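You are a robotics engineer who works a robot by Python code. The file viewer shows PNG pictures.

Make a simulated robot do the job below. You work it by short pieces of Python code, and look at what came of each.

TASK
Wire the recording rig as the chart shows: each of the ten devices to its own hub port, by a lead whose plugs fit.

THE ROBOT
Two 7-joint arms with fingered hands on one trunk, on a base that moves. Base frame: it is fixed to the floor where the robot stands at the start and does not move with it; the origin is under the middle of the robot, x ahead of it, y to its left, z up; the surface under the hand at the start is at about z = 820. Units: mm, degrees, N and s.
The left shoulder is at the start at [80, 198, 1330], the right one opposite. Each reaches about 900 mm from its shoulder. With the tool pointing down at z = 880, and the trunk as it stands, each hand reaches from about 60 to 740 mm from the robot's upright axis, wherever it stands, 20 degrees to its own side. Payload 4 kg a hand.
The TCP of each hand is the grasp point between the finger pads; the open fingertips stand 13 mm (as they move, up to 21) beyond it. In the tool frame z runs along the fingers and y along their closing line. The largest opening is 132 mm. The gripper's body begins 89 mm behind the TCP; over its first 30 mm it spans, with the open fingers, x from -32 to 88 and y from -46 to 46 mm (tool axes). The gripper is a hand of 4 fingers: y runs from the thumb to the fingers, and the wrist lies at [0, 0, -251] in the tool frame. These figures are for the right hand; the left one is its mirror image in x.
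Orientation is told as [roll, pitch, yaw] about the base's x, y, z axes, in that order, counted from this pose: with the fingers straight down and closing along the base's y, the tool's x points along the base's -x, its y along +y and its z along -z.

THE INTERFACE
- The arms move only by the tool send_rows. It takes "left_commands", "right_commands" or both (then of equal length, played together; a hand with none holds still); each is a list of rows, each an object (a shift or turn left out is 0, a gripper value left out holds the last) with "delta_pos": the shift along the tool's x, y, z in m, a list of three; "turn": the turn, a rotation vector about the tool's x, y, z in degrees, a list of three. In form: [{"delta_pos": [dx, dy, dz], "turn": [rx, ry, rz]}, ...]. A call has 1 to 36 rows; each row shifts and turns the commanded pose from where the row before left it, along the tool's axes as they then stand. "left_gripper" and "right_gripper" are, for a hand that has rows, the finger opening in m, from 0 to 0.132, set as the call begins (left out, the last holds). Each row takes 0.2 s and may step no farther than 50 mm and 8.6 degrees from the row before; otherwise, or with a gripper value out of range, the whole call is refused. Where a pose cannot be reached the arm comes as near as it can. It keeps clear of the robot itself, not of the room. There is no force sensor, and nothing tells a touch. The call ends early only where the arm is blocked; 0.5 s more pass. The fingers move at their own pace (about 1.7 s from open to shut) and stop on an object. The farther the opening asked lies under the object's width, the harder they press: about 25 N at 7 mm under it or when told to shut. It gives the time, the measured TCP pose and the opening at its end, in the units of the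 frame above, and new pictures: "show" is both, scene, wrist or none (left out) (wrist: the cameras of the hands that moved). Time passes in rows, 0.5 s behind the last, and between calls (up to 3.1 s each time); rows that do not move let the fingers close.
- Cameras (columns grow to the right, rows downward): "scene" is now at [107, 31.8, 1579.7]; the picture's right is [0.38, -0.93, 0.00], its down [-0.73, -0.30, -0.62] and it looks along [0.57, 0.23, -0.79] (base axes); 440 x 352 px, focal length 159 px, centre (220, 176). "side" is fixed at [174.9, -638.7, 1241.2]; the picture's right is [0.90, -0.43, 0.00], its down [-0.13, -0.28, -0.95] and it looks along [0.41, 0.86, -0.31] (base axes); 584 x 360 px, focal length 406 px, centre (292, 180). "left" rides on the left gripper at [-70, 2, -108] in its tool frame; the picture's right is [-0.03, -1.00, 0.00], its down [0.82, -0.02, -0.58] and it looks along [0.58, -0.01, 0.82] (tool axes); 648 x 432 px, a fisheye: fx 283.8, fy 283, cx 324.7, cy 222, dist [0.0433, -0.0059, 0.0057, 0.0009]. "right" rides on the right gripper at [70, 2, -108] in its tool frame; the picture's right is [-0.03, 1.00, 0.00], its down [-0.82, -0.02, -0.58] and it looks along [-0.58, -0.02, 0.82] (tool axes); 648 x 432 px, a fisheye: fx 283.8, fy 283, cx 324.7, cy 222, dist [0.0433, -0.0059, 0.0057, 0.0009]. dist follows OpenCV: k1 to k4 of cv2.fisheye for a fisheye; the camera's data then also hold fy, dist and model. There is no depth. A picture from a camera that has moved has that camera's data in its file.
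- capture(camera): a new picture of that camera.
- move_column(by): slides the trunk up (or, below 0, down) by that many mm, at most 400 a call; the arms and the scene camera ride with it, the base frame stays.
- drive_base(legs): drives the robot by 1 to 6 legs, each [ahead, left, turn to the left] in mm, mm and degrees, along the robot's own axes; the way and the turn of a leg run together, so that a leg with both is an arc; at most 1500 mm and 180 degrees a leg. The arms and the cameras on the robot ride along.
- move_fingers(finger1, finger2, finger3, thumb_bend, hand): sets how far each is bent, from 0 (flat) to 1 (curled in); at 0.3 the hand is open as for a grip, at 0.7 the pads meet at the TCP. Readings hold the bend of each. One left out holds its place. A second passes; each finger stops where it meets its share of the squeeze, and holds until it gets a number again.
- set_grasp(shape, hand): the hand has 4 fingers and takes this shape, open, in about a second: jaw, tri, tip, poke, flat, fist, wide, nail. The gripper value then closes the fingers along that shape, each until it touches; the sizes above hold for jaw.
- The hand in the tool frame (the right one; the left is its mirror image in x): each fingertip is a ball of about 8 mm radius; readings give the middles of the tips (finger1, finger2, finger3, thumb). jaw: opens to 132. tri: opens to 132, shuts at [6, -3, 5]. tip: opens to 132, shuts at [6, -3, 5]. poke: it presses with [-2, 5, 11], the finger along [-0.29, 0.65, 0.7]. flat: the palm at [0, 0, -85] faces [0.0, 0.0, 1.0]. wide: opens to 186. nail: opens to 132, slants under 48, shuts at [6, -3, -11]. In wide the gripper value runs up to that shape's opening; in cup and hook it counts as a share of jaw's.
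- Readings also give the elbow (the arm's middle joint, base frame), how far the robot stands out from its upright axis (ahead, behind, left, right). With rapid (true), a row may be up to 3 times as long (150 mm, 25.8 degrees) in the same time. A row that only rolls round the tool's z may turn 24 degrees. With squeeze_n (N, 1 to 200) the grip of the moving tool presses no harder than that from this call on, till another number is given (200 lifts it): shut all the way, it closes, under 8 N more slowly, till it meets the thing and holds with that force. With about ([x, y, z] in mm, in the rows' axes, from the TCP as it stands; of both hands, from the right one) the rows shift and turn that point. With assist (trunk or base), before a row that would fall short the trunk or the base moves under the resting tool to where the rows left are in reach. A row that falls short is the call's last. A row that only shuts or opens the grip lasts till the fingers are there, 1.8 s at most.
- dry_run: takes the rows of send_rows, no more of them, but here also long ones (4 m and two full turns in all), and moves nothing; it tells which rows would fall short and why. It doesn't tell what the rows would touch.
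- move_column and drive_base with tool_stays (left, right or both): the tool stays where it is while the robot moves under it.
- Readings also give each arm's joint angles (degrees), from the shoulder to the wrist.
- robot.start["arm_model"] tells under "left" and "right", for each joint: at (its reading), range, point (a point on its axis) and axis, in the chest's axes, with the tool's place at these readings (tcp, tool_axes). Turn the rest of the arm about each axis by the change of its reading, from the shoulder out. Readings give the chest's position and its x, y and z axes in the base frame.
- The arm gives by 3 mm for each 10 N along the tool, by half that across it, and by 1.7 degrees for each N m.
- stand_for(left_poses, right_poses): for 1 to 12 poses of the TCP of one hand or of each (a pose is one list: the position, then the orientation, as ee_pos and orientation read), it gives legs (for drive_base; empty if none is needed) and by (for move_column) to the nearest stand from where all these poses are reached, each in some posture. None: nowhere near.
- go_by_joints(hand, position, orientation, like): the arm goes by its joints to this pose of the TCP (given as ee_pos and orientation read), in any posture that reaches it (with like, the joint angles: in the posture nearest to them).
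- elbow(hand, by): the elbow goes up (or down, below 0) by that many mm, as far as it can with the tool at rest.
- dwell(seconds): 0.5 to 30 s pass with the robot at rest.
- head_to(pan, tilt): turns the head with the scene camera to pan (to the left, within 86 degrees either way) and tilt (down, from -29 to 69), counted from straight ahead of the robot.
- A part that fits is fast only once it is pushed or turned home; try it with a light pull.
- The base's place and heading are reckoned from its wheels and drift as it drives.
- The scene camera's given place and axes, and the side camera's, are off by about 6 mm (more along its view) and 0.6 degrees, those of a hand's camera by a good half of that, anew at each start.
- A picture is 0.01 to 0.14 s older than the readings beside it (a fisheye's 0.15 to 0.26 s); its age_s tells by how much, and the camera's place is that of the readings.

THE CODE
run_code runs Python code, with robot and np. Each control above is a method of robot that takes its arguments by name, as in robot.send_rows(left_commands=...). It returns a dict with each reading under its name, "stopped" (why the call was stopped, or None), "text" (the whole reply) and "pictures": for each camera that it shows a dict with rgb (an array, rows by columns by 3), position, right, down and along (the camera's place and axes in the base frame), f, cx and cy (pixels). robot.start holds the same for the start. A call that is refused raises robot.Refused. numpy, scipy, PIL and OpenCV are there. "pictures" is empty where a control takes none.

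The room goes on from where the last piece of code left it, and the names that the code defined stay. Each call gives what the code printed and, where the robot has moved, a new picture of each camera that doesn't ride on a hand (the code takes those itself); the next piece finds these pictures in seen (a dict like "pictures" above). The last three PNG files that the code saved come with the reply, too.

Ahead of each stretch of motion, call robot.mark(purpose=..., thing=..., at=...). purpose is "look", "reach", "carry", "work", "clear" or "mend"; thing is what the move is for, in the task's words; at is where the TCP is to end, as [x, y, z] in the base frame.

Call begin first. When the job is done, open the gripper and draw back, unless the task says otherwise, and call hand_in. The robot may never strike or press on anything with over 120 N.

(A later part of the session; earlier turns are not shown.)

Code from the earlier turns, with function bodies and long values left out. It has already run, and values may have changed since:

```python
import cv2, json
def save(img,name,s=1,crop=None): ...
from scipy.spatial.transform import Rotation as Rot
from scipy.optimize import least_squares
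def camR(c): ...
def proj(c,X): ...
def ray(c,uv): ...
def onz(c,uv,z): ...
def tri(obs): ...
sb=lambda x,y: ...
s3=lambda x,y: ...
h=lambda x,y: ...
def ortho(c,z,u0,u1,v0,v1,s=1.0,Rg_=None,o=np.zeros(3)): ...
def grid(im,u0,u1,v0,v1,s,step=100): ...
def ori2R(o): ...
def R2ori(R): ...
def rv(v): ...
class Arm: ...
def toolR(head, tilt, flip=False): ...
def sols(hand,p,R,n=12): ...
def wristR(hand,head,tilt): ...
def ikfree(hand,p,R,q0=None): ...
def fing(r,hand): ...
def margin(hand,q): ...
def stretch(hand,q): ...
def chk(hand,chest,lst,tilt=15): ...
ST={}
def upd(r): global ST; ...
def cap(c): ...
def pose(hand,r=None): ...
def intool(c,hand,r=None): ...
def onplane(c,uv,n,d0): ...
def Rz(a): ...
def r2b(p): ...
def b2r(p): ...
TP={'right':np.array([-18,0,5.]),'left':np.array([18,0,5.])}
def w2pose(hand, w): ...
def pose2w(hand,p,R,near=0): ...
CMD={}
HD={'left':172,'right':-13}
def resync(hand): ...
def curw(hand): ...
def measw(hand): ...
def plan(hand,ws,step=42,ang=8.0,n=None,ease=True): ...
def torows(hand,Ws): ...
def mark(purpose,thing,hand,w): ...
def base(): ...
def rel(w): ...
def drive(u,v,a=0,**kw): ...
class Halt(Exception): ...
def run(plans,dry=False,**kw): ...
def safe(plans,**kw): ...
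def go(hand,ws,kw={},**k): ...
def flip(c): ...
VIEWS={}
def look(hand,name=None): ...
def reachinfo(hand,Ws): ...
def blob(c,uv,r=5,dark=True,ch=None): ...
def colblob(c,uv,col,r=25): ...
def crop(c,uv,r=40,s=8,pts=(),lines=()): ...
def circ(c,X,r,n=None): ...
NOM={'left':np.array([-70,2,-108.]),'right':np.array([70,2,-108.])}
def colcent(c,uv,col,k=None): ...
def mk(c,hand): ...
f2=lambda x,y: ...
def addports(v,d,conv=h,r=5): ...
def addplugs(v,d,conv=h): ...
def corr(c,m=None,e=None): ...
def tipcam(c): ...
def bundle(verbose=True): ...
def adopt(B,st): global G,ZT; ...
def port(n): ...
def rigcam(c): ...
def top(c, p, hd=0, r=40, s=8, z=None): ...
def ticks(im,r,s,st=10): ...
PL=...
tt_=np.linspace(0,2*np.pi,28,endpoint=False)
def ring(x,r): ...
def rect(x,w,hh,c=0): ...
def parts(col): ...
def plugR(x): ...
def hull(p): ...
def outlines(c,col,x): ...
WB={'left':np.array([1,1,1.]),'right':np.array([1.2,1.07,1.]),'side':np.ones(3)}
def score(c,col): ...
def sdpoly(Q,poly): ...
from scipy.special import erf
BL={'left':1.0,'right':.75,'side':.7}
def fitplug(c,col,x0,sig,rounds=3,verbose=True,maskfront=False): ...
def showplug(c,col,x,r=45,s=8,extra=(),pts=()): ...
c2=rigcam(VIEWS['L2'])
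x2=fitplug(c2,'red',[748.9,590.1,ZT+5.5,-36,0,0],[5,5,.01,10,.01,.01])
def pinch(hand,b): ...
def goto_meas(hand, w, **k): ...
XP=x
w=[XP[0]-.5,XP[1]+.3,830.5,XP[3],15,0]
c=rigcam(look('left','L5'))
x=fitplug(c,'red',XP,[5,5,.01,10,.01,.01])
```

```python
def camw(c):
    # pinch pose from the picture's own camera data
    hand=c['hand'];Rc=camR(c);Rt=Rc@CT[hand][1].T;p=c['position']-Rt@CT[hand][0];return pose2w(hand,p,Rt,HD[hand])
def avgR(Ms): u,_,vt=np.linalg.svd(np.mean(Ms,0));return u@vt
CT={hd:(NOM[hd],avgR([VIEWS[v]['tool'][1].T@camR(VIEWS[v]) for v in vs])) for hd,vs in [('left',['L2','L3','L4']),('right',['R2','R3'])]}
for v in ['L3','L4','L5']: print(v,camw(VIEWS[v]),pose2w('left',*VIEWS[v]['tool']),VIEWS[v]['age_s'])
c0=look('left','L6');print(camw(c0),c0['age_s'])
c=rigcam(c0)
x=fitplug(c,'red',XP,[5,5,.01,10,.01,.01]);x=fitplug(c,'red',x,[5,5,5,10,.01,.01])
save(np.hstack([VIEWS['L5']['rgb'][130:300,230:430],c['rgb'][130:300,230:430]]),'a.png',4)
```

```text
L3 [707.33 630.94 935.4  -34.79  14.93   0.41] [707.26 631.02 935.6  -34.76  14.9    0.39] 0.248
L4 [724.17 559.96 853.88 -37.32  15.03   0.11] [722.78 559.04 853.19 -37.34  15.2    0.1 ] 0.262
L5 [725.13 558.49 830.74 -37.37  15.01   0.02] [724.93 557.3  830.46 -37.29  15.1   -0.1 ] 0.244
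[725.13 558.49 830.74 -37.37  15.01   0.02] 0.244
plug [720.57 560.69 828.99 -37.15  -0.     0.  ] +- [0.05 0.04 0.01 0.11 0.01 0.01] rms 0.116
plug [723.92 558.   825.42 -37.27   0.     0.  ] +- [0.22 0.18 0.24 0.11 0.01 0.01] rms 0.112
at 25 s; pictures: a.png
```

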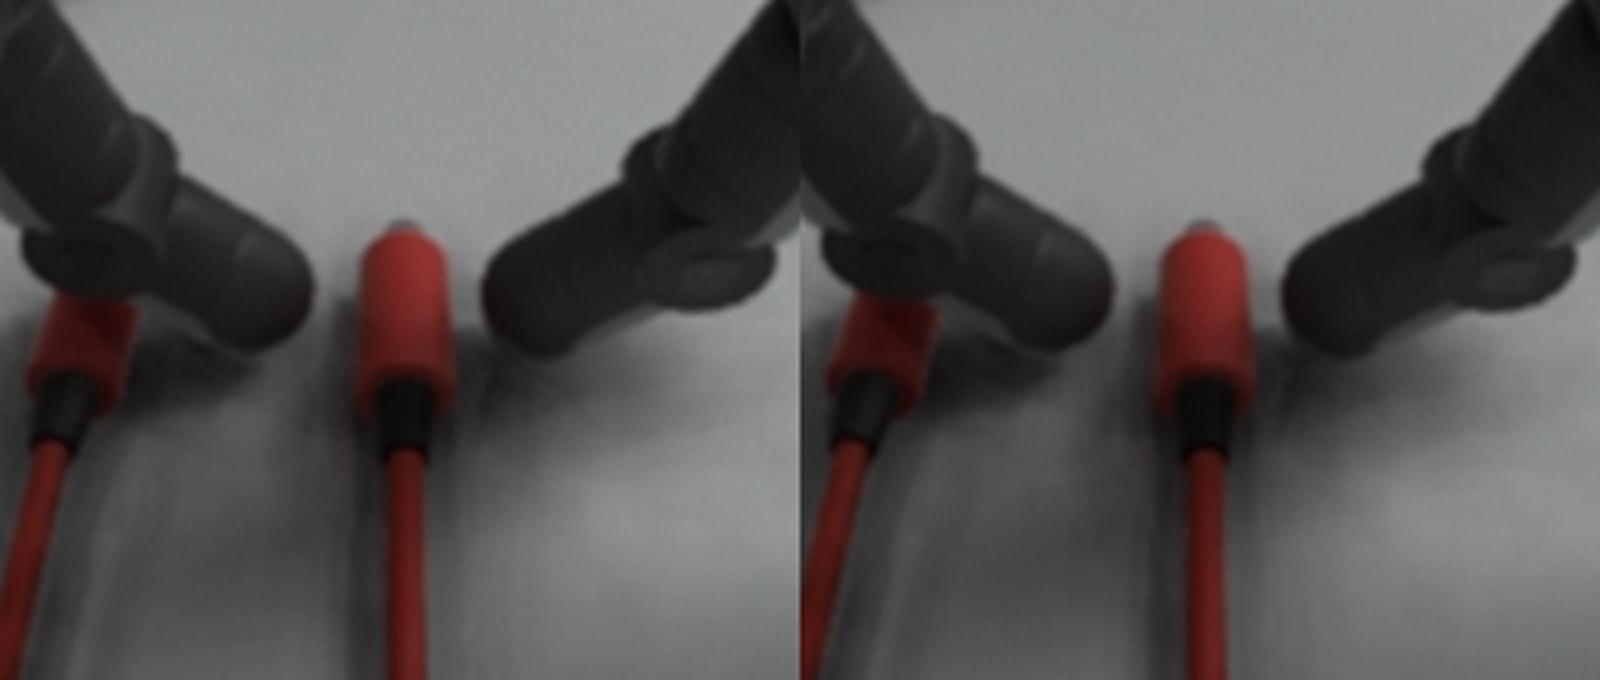

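```python
for v in ['L2','L3','L4','L5']:
    c=rigcam(VIEWS[v]);print(v,c['position'])
    if v!='L2': fitplug(c,'red',[723,559,829,-37,0,0],[8,8,8,10,.01,.01])
    if v!='L5': fitplug(c,'red',[747,591,829,-37,0,0],[8,8,8,10,.01,.01])
ims=[ticks(top(rigcam(VIEWS[v]),[700,560,ZT+2],-37,150,2),150,2,50) for v in ['L3','L4','L5']]
save(np.hstack(ims),'a.png');save(VIEWS['L5']['rgb'],'b.png',2)
```

```text
L2 [ 601.62  564.69 1070.19]
plug [752.69 592.   822.78 -36.51   0.     0.  ] +- [0.75 0.16 1.24 0.3  0.01 0.01] rms 0.054
L3 [ 617.09  694.07 1021.23]
plug [725.57 555.92 822.72 -37.33   0.    -0.  ] +- [0.65 0.82 1.19 0.3  0.01 0.01] rms 0.082
plug [749.98 588.49 822.53 -37.3    0.    -0.  ] +- [0.79 0.63 1.19 0.29 0.01 0.01] rms 0.077
L4 [636.97 627.47 939.52]
plug [724.07 558.93 828.78 -37.06   0.     0.  ] +- [0.25 0.2  0.32 0.13 0.01 0.01] rms 0.069
plug [747.26 590.68 829.23 -36.81   0.    -0.  ] +- [0.32 0.11 0.33 0.14 0.01 0.01] rms 0.073
L5 [638.1  626.16 916.41]
plug [723.99 557.95 825.34 -37.32   0.     0.  ] +- [0.23 0.18 0.24 0.11 0.01 0.01] rms 0.112
at 25 s; pictures: a.png, b.png
```

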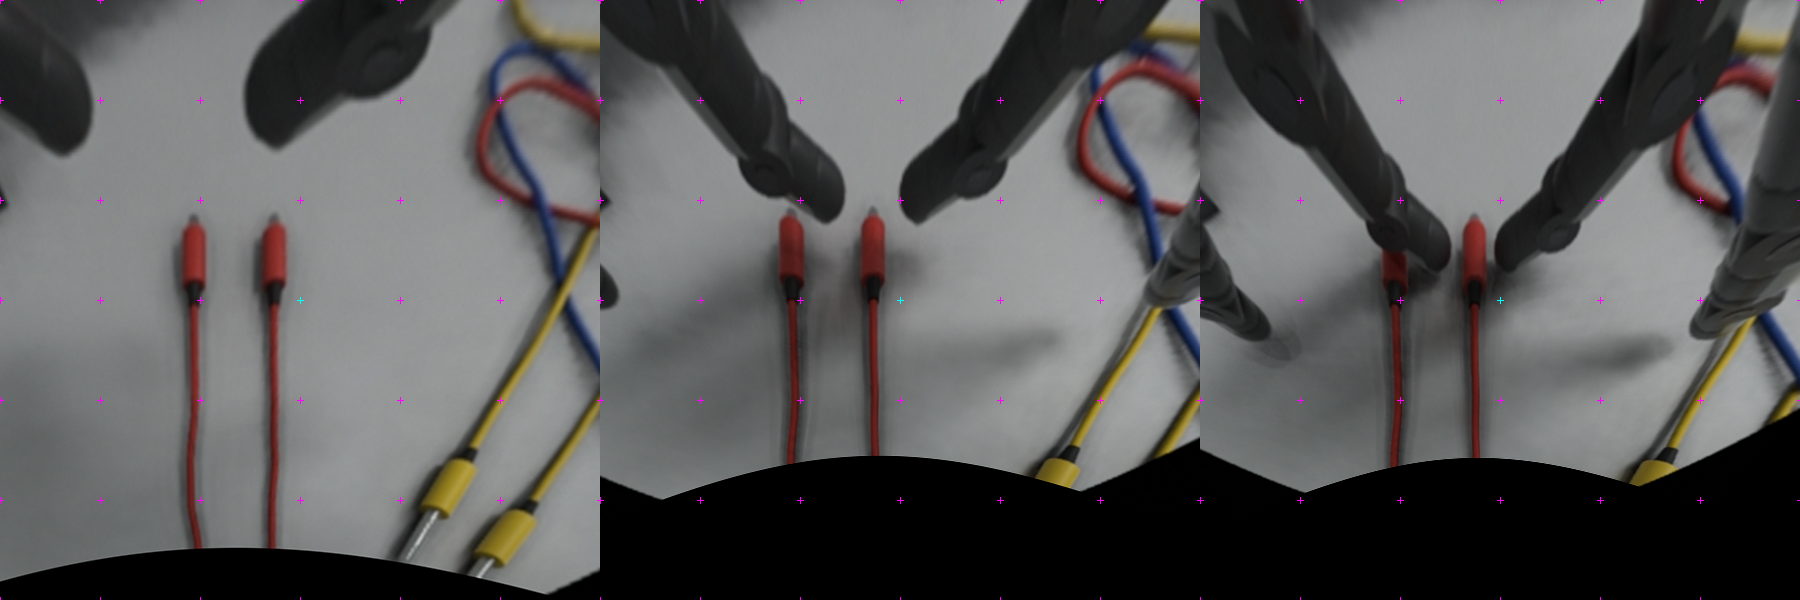

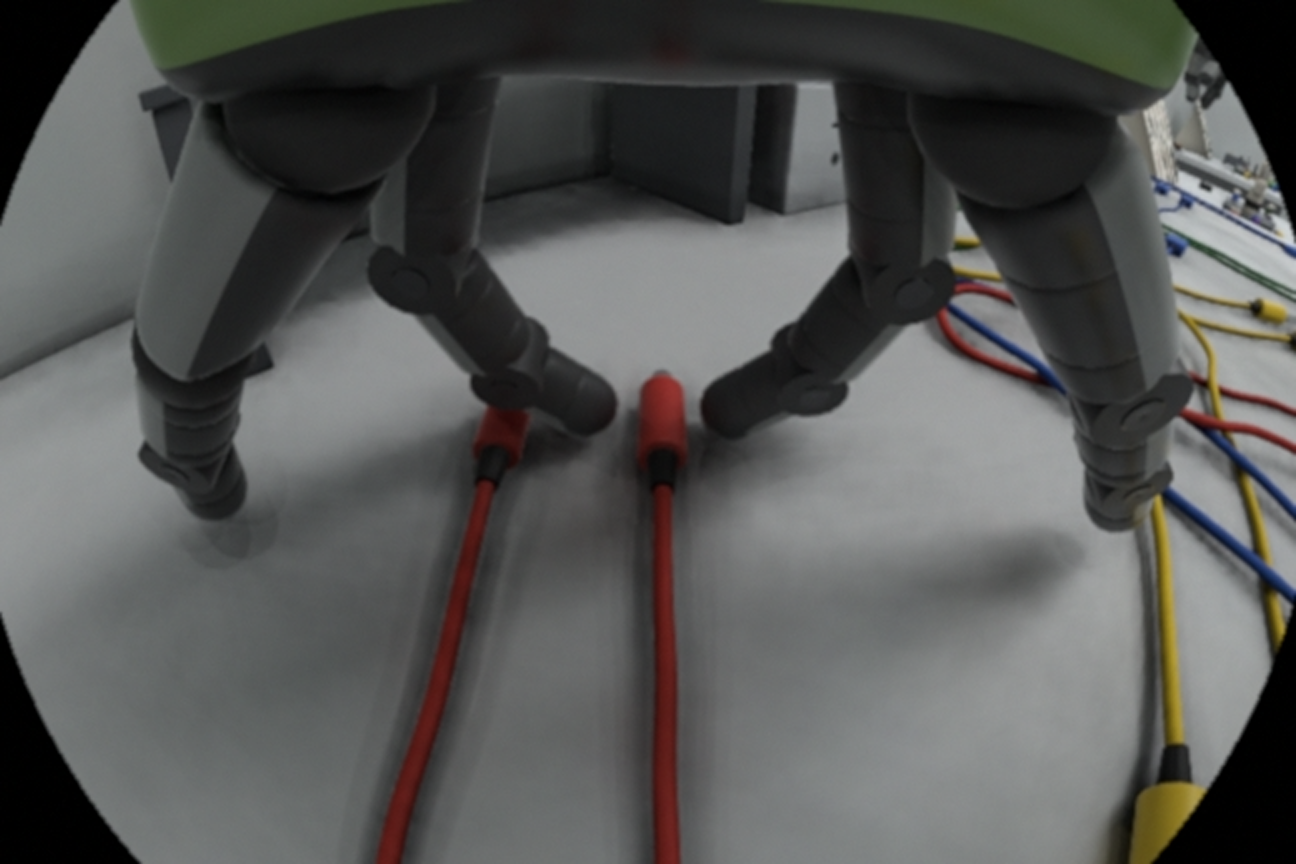

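```python
def nudge(hand,d,**k):
    w=curw(hand);w[:len(d)]+=d;return go(hand,[w],**k)
def look(hand,name=None,n=2):
    for _ in range(n): c=flip(cap(hand))
    c['hand']=hand;c['tool']=pose(hand);c['tips']=np.array(ST[hand+'_fingertips']);c['t']=ST['time']
    if name: VIEWS[name]=c
    return c
nudge('left',[-1.3,-.3,-2.8]);fing(ST,'left')
c0=look('left','L7',3);print(camw(c0))
c=rigcam(c0)
x=fitplug(c,'red',XP,[5,5,.01,10,.01,.01]);x=fitplug(c,'red',x,[5,5,5,10,.01,.01])
save(np.hstack([VIEWS['L5']['rgb'][130:300,230:430],c['rgb'][130:300,230:430]]),'a.png',4)
```

```text
left w [723.82 558.19 829.89 -37.26  15.2    0.  ] err [ 1.95 -1.41  2.04 -0.13  0.3   0.05] q [ 28 -24  69  51 159 109 -10]
left fingers 187.1 [0.0, 0.65, 0.64, 0.23] [[-17.7, 104.0, -13.5], [17.3, 15.5, 5.1], [18.0, -17.9, 4.5], [-17.6, -98.7, -11.2]] None
[724.34 557.7  828.26 -37.34  15.21   0.03]
plug [719.69 560.45 828.99 -37.29  -0.     0.  ] +- [0.05 0.04 0.01 0.1  0.01 0.01] rms 0.125
plug [723.69 557.22 824.87 -37.33   0.     0.  ] +- [0.23 0.18 0.24 0.11 0.01 0.01] rms 0.12
at 25 s; pictures: scene, side, a.png
```

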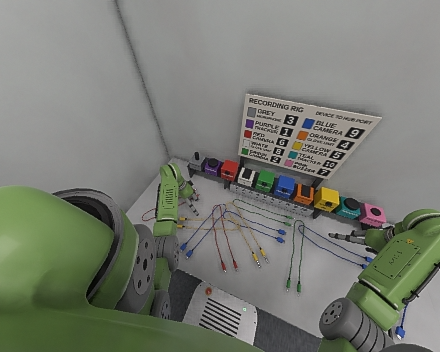

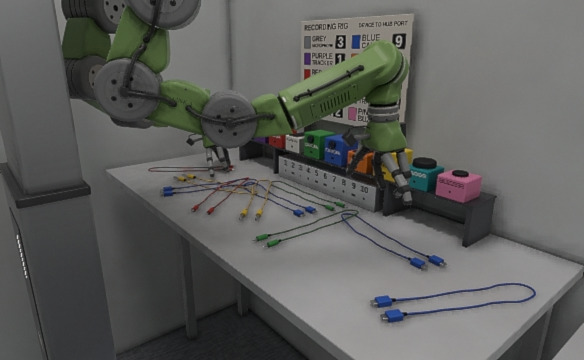

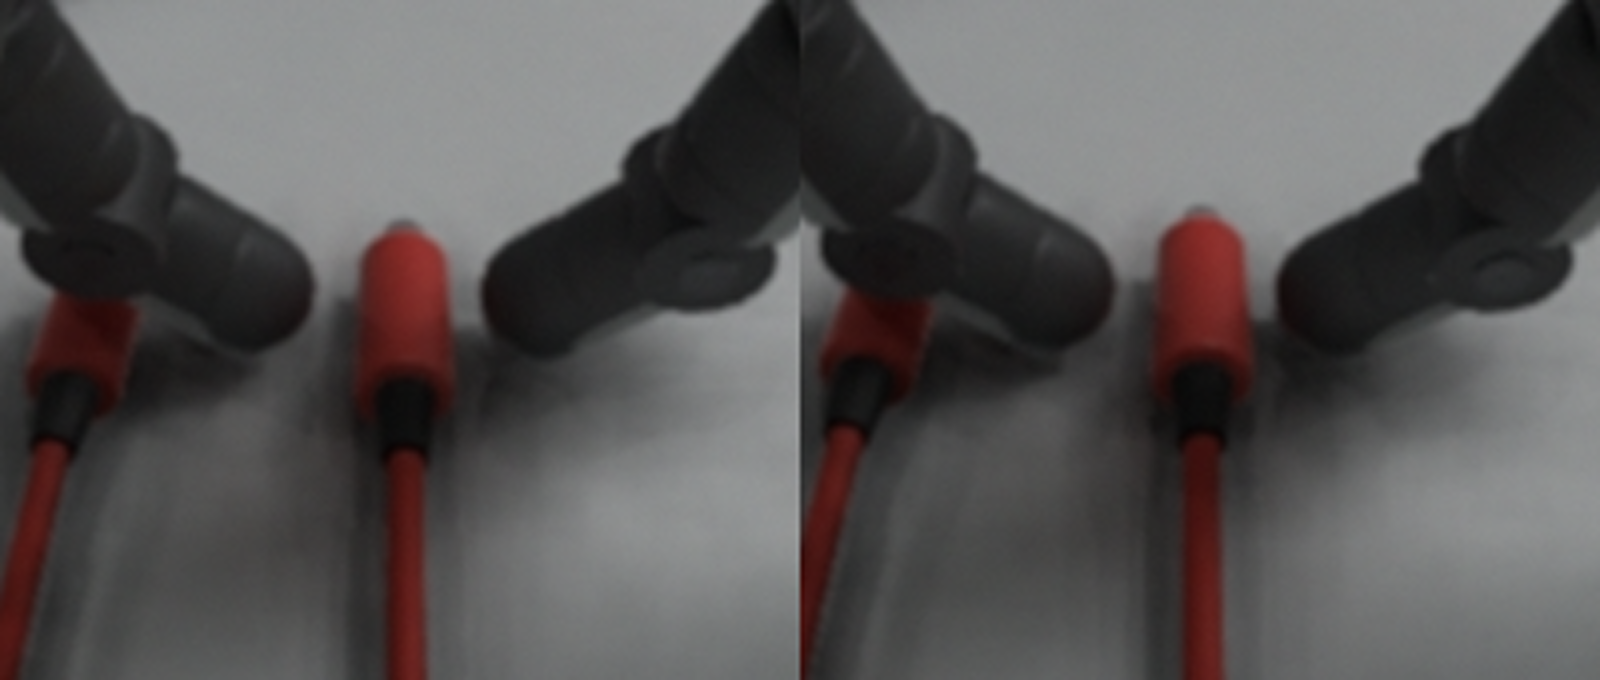

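```python
pinch('left',0.75)
c0=look('left','L8',3);print(camw(c0))
c=rigcam(c0)
x=fitplug(c,'red',[724,557.5,825.7,-37.3,0,0],[5,5,.01,10,.01,.01]);x=fitplug(c,'red',x,[5,5,5,10,5,.01])
save(np.hstack([VIEWS['L7']['rgb'][130:300,230:430],c['rgb'][130:300,230:430]]),'a.png',4)
```

```text
left fingers 187.1 [0.0, 0.7, 0.68, 0.23] [[-17.7, 104.0, -13.5], [17.6, 9.2, 3.1], [18.2, -12.9, 4.4], [-17.6, -98.7, -11.2]] None
[722.9  558.75 827.88 -37.24  15.08  -0.04]
plug [724.19 558.97 825.7  -37.42   0.    -0.  ] +- [0.05 0.04 0.01 0.11 0.01 0.01] rms 0.165
plug [736.2  549.77 814.72 -37.35   9.58  -0.  ] +- [0.48 0.37 0.45 0.14 0.46 0.01] rms 0.161
at 26 s; pictures: scene, side, a.png
```

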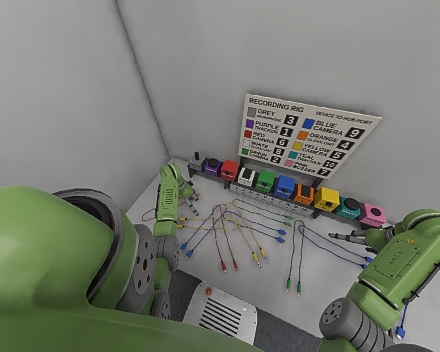

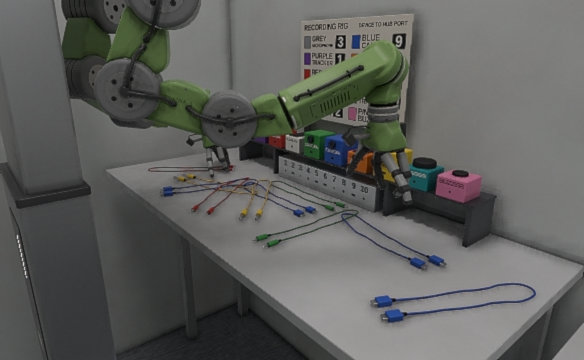

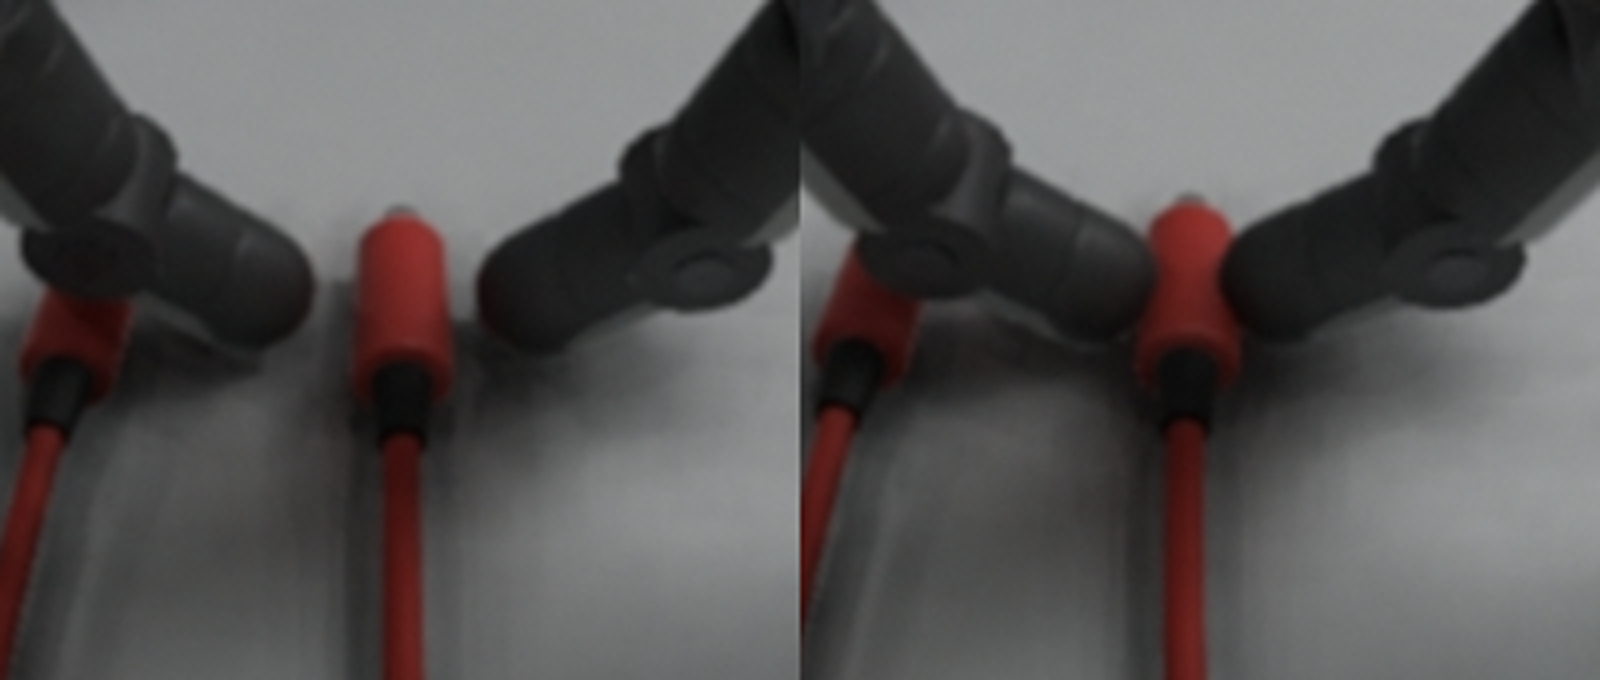

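```python
def fitplug(c,col,x0,sig,rounds=3,verbose=True,maskfront=False,fmask=None):
    x0=np.array(x0,float);sig=np.array(sig,float);x=x0.copy();sc=score(c,col);bl=BL[c['hand']]
    for it in range(rounds):
        ol=outlines(c,col,x);allp=np.vstack(ol[:2]);lo=np.floor(allp.min(0)-7).astype(int).clip(0);hi=np.minimum(np.ceil(allp.max(0)+7).astype(int),sc.shape[::-1])
        Y,X=np.mgrid[lo[1]:hi[1],lo[0]:hi[0]];Q=np.c_[X.ravel(),Y.ravel()]+.5;s_=sc[Y,X].ravel()
        db,dr=sdpoly(Q,ol[0]),sdpoly(Q,ol[1]);R=plugR(x);dc=sdpoly(Q,hull(proj(c,np.r_[ring(-23,2),ring(-26,2)]@R.T+x[:3])))
        k=(np.minimum(np.minimum(db,dr),dc)<(6 if it<rounds-1 else 3.5))&(sdpoly(Q,hull(proj(c,np.r_[ring(-29,2.5),ring(-45,6)]@R.T+x[:3])))>1)
        if maskfront: k&=sdpoly(Q,hull(proj(c,np.r_[ring(5,14),ring(30,14)]@R.T+x[:3])))>0
        ins=(db<-1.5)&(dr>1.5)
        if fmask is not None:
            for f_ in fmask: d_=sdpoly(Q,hull(f_))>0;k&=d_;ins&=d_
        bg=np.median(s_[(db>2.5)&(db<6)&(dr>2)])
        im_=ins.reshape(Y.shape).astype(float);g_=lambda a:cv2.GaussianBlur(a,(0,0),3,borderType=cv2.BORDER_CONSTANT)
        pk0=np.percentile(s_[ins],60);pk=((g_(im_*s_.reshape(Y.shape))+.01*pk0)/(g_(im_)+.01)).ravel()
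        Q=Q[k];a=((s_-bg)/(pk-bg))[k].clip(0,.7)
        behind=(c['position']-x[:3])@R[:,0]<-13
        def res(x):
            ol=outlines(c,col,x);R=plugR(x);f=lambda p:.5-.5*erf(sdpoly(Q,p)/bl/1.414)
            b_,r_=f(ol[0]),f(ol[1]);c_=f(hull(proj(c,np.r_[ring(-23,2),ring(-36,2)]@R.T+x[:3])))*.85
            m=(b_*(1-r_)*(1-c_)+c_) if behind else (b_+(1-b_)*c_*(1-r_))
            return np.r_[(m.clip(0,.7)-a)/.25,(x-x0)/sig]
        def jac(x):
            J=[]
            for i in range(6): d=np.zeros(6);d[i]=.05 if i<3 else .2;J.append((res(x+d)-res(x-d))/(2*d[i]))
            return np.array(J).T
        sol=least_squares(res,x,jac=jac,max_nfev=15);x=sol.x
    sd=np.sqrt(np.diag(np.linalg.inv(sol.jac.T@sol.jac)))
    if verbose: print('plug',x,'+-',sd,'rms',(sol.fun[:-6].std()*.25).round(3))
    return x
def handcam(c):
    # camera in the level frame of the hand: origin at the pinch, x along the heading, for tilt 15
    hand=c['hand'];Rw=wristR(hand,0,15);d=dict(c);d['position']=Rw@(CT[hand][0]-TP[hand]);d['right'],d['down'],d['along']=(Rw@CT[hand][1]).T
    d=corr(d);T=(c['tips'][1:3]-TP[hand])@Rw.T;d['fm']=[circ(d,t,9.8) for t in T];d['T']=T;return d
def inhand(c,col,x0=(0,0,-2.5,0,0,0),sig=(4,3,.01,8,15,.01),**k):
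    d=handcam(c);return fitplug(d,col,x0,sig,fmask=d['fm'],**k)
def showhand(c,col,x,r=45,s=9): d=handcam(c);return showplug(d,col,x,r,s,[(f_,(0,255,0)) for f_ in d['fm']])
xa=inhand(VIEWS['L7'],'red');xa=inhand(VIEWS['L8'],'red');inhand(VIEWS['L8'],'red',sig=(4,3,4,8,.01,.01))
w=curw('left');w[2]+=22
mark('carry','red lead, first plug','left',w)
go('left',[w],step=8);fing(ST,'left')
c0=look('left','L9',3);xb=inhand(c0,'red');inhand(c0,'red',sig=(4,3,4,8,15,.01))
save(np.vstack([showhand(VIEWS['L8'],'red',xa),showhand(c0,'red',xb)]),'a.png')
```

```text
plug [-1.67 -0.61 -2.5   0.27  0.96 -0.  ] +- [0.07 0.03 0.01 0.12 0.23 0.01] rms 0.062
plug [ 1.03  1.06 -2.5  -0.03  2.07 -0.  ] +- [0.08 0.07 0.01 0.22 0.25 0.01] rms 0.077
plug [-2.8   1.02  0.36 -0.15  0.   -0.  ] +- [0.34 0.06 0.28 0.21 0.01 0.01] rms 0.071
left w [723.01 558.29 849.46 -37.26  15.1    0.  ] err [ 1.14 -1.31 -0.39 -0.13  0.2   0.05] q [ 28 -25  72  52 157 112 -11]
left fingers 187.1 [0.0, 0.7, 0.68, 0.23] [[-17.7, 104.0, -13.5], [17.6, 9.2, 3.1], [18.2, -12.9, 4.4], [-17.6, -98.7, -11.2]] None
plug [ 1.09  1.21 -2.5   0.44  3.04  0.  ] +- [0.08 0.06 0.01 0.21 0.25 0.01] rms 0.057
plug [ 1.87  1.21 -3.09  0.45  3.48  0.  ] +- [0.66 0.06 0.5  0.21 0.44 0.01] rms 0.056
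at 28 s; pictures: scene, side, a.png
```

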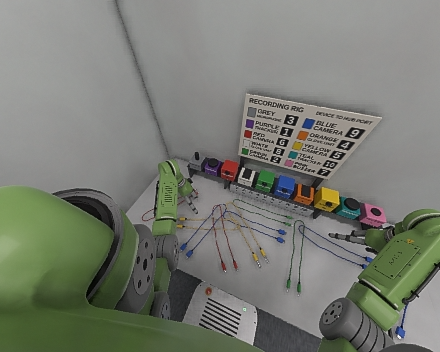

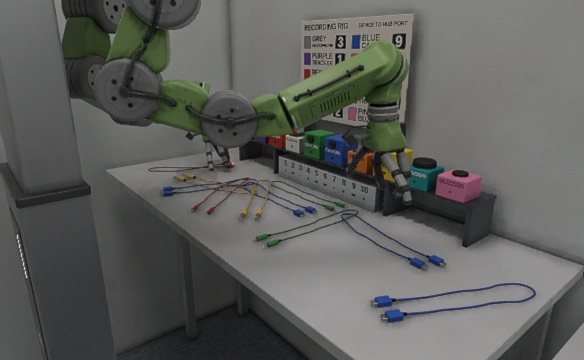

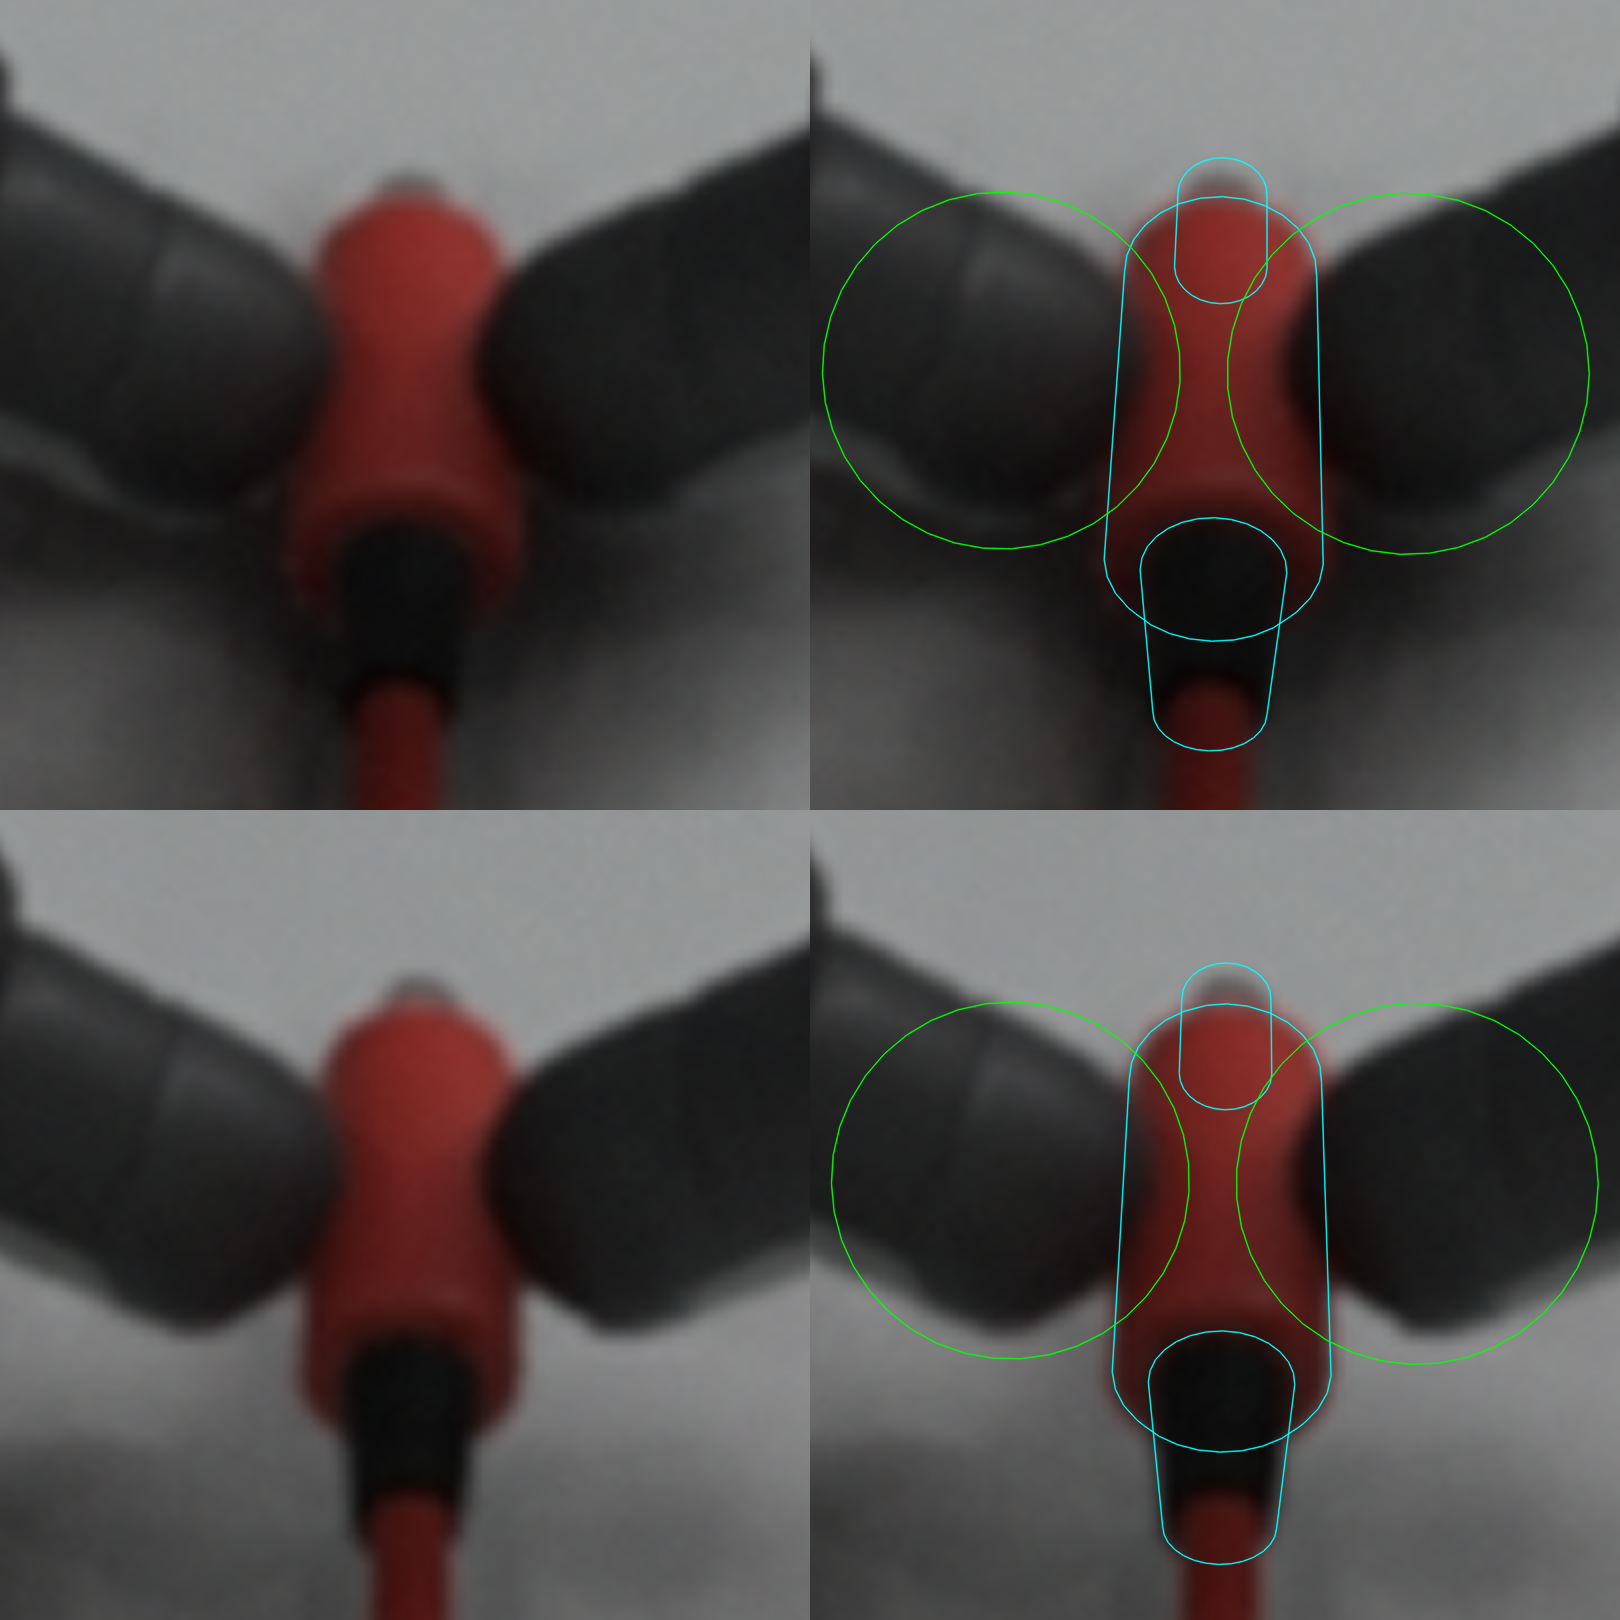

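```python
p=port('h1');print(p)
w=[p[0]-13-8.5-22,p[1]-1.2,p[2]+1,0,15,0]
mark('carry','red lead to hub port 1','left',w)
go('left',[[740,470,880,-20,15,0],w],step=36)
c0=look('left','L10',3);print(camw(c0));xb=inhand(c0,'red',(0,1,-1.1,0,0,0))
save(c0['rgb'],'a.png',2.5)
```

```text
[828.72 359.85 850.76]
left w [786.5  356.11 850.73  -0.16  14.7    0.  ] err [ 1.28 -2.54 -1.03 -0.16 -0.3   0.  ] q [-11 -19  62  59 144 105  67]
[787.82 356.76 850.8   -0.21  14.83   0.03]
plug [-3.51  1.09 -1.09 -0.11 42.3  -0.  ] +- [0.06 0.05 0.01 0.33 1.34 0.01] rms 0.262
at 30 s; pictures: scene, side, a.png
```

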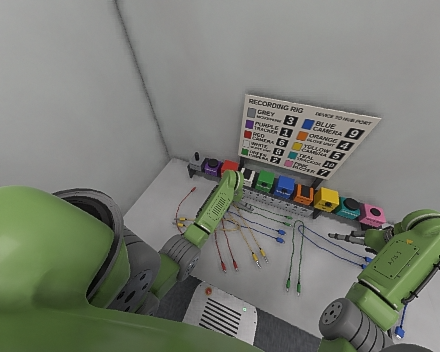

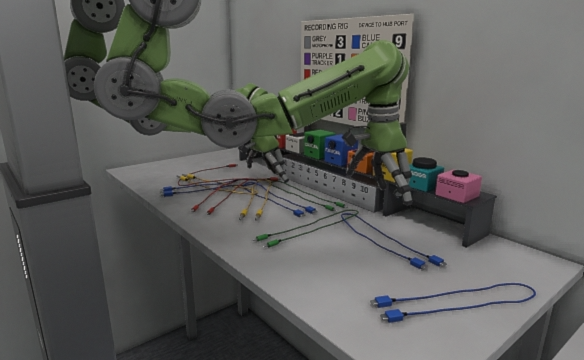

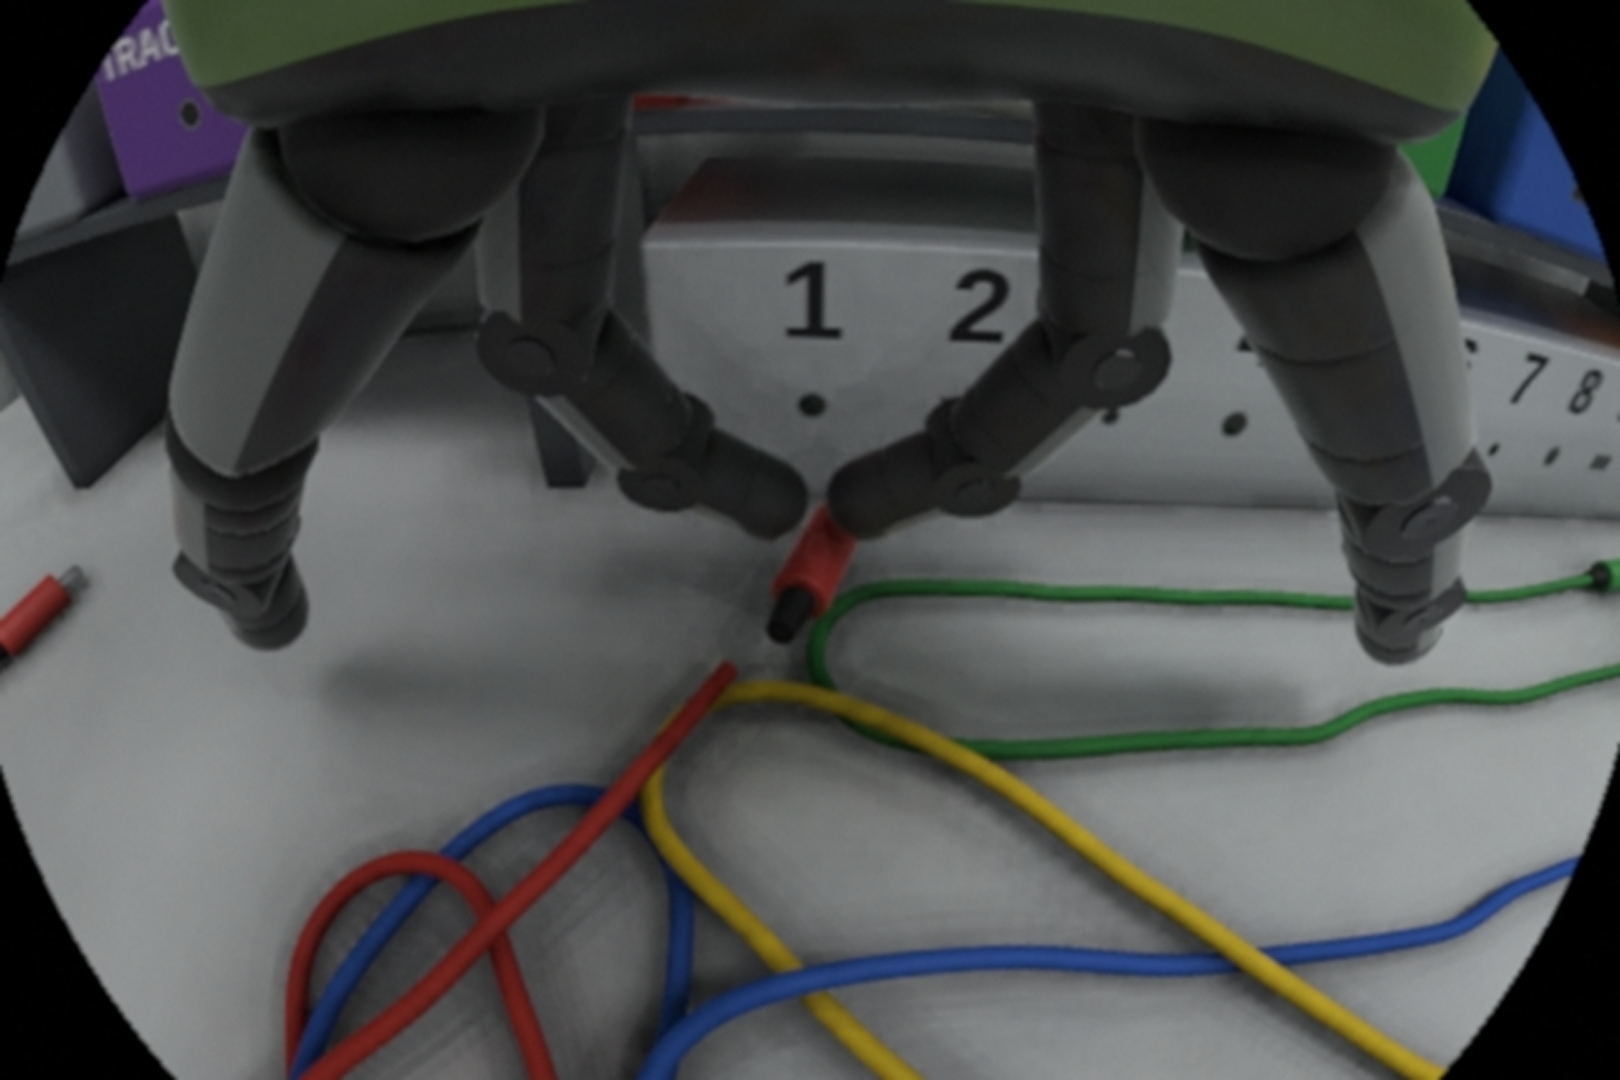

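```python
fing(ST,'left')
c0=look('left','L11',2)
save(c0['rgb'],'a.png',2.5)
```

```text
left fingers 187.1 [0.0, 0.7, 0.68, 0.23] [[-17.7, 104.0, -13.5], [17.6, 9.2, 3.1], [18.0, -12.3, 4.4], [-17.6, -98.7, -11.2]] None
at 30 s; pictures: a.png
```

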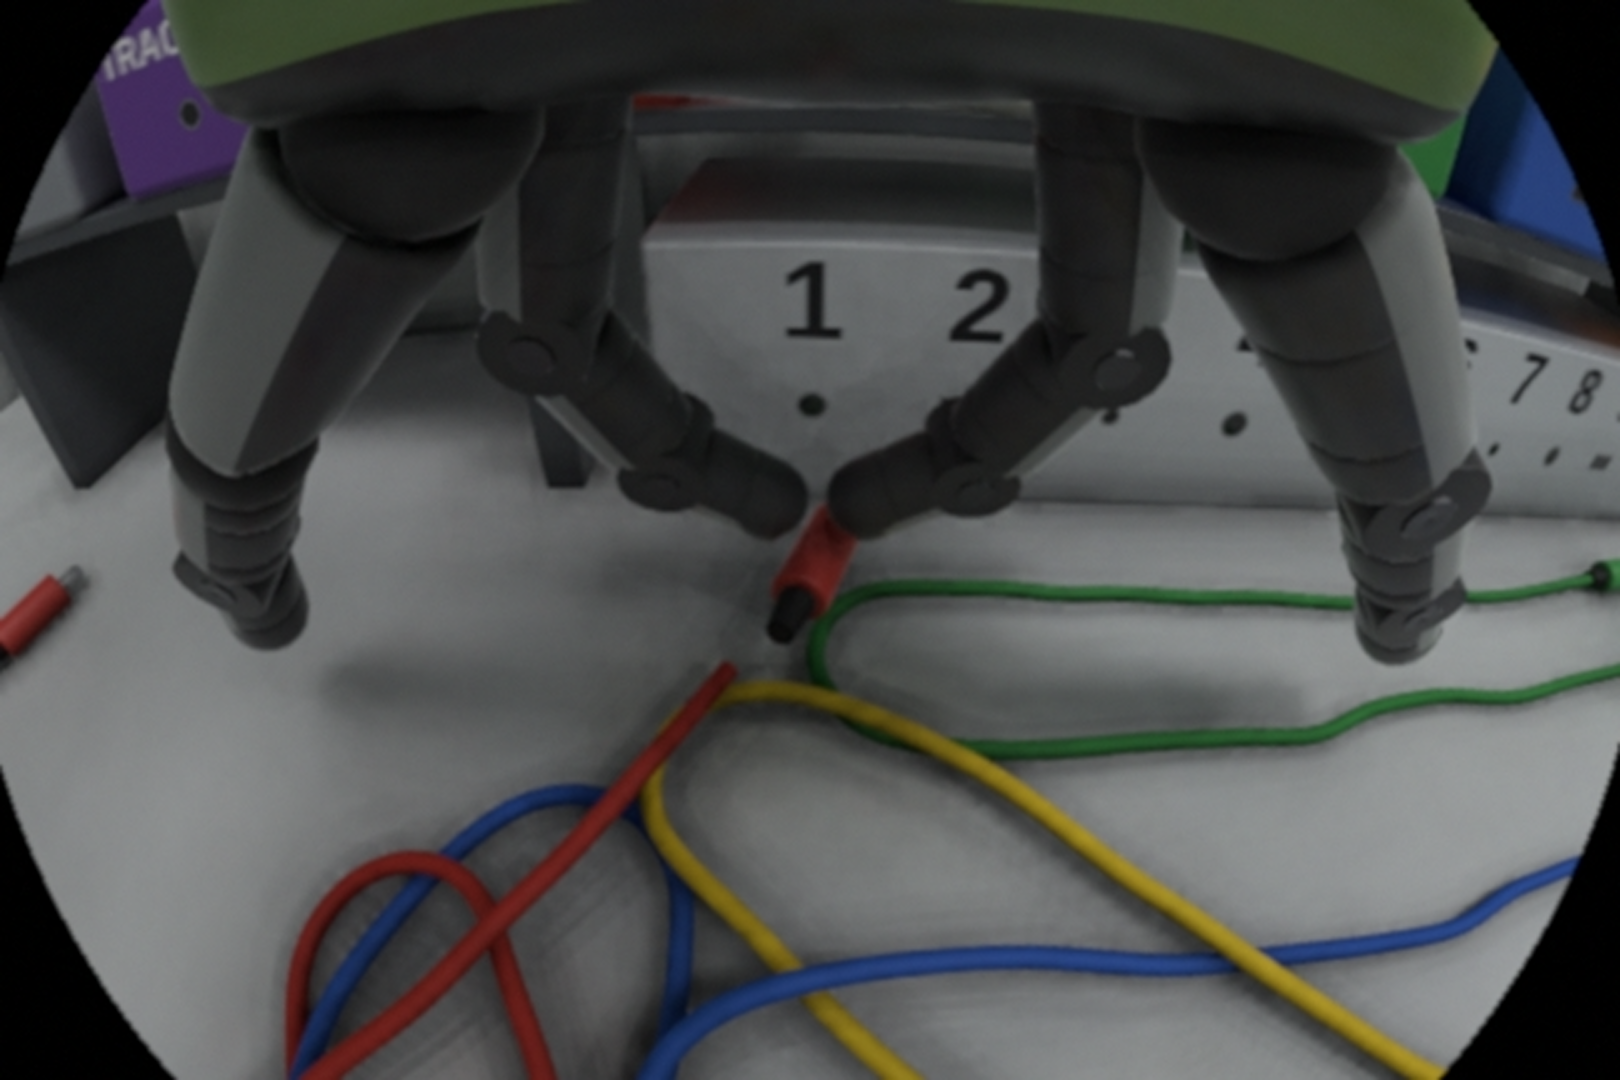

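```python
def wait(t=.5): return upd(robot.dwell(seconds=t))
def look(hand,name=None,n=1):
    c=flip(cap(hand))
    c['hand']=hand;c['tool']=pose(hand);c['tips']=np.array(ST[hand+'_fingertips']);c['t']=ST['time']
    if name: VIEWS[name]=c
    return c
robot.mark(purpose='mend',thing='red lead, slipped plug',at=ST['left_ee_pos'])
wait(.6);fing(ST,'left')
c0=look('left','L11');print(camw(c0))
save(c0['rgb'],'a.png',2.5)
```

```text
left fingers 187.1 [0.0, 0.72, 0.71, 0.23] [[-17.7, 104.0, -13.5], [18.0, 5.8, 0.2], [17.5, -7.9, 2.0], [-17.6, -98.7, -11.2]] None
[787.56 356.9  850.81  -0.23  14.84   0.03]
at 31 s; pictures: scene, side, a.png
```

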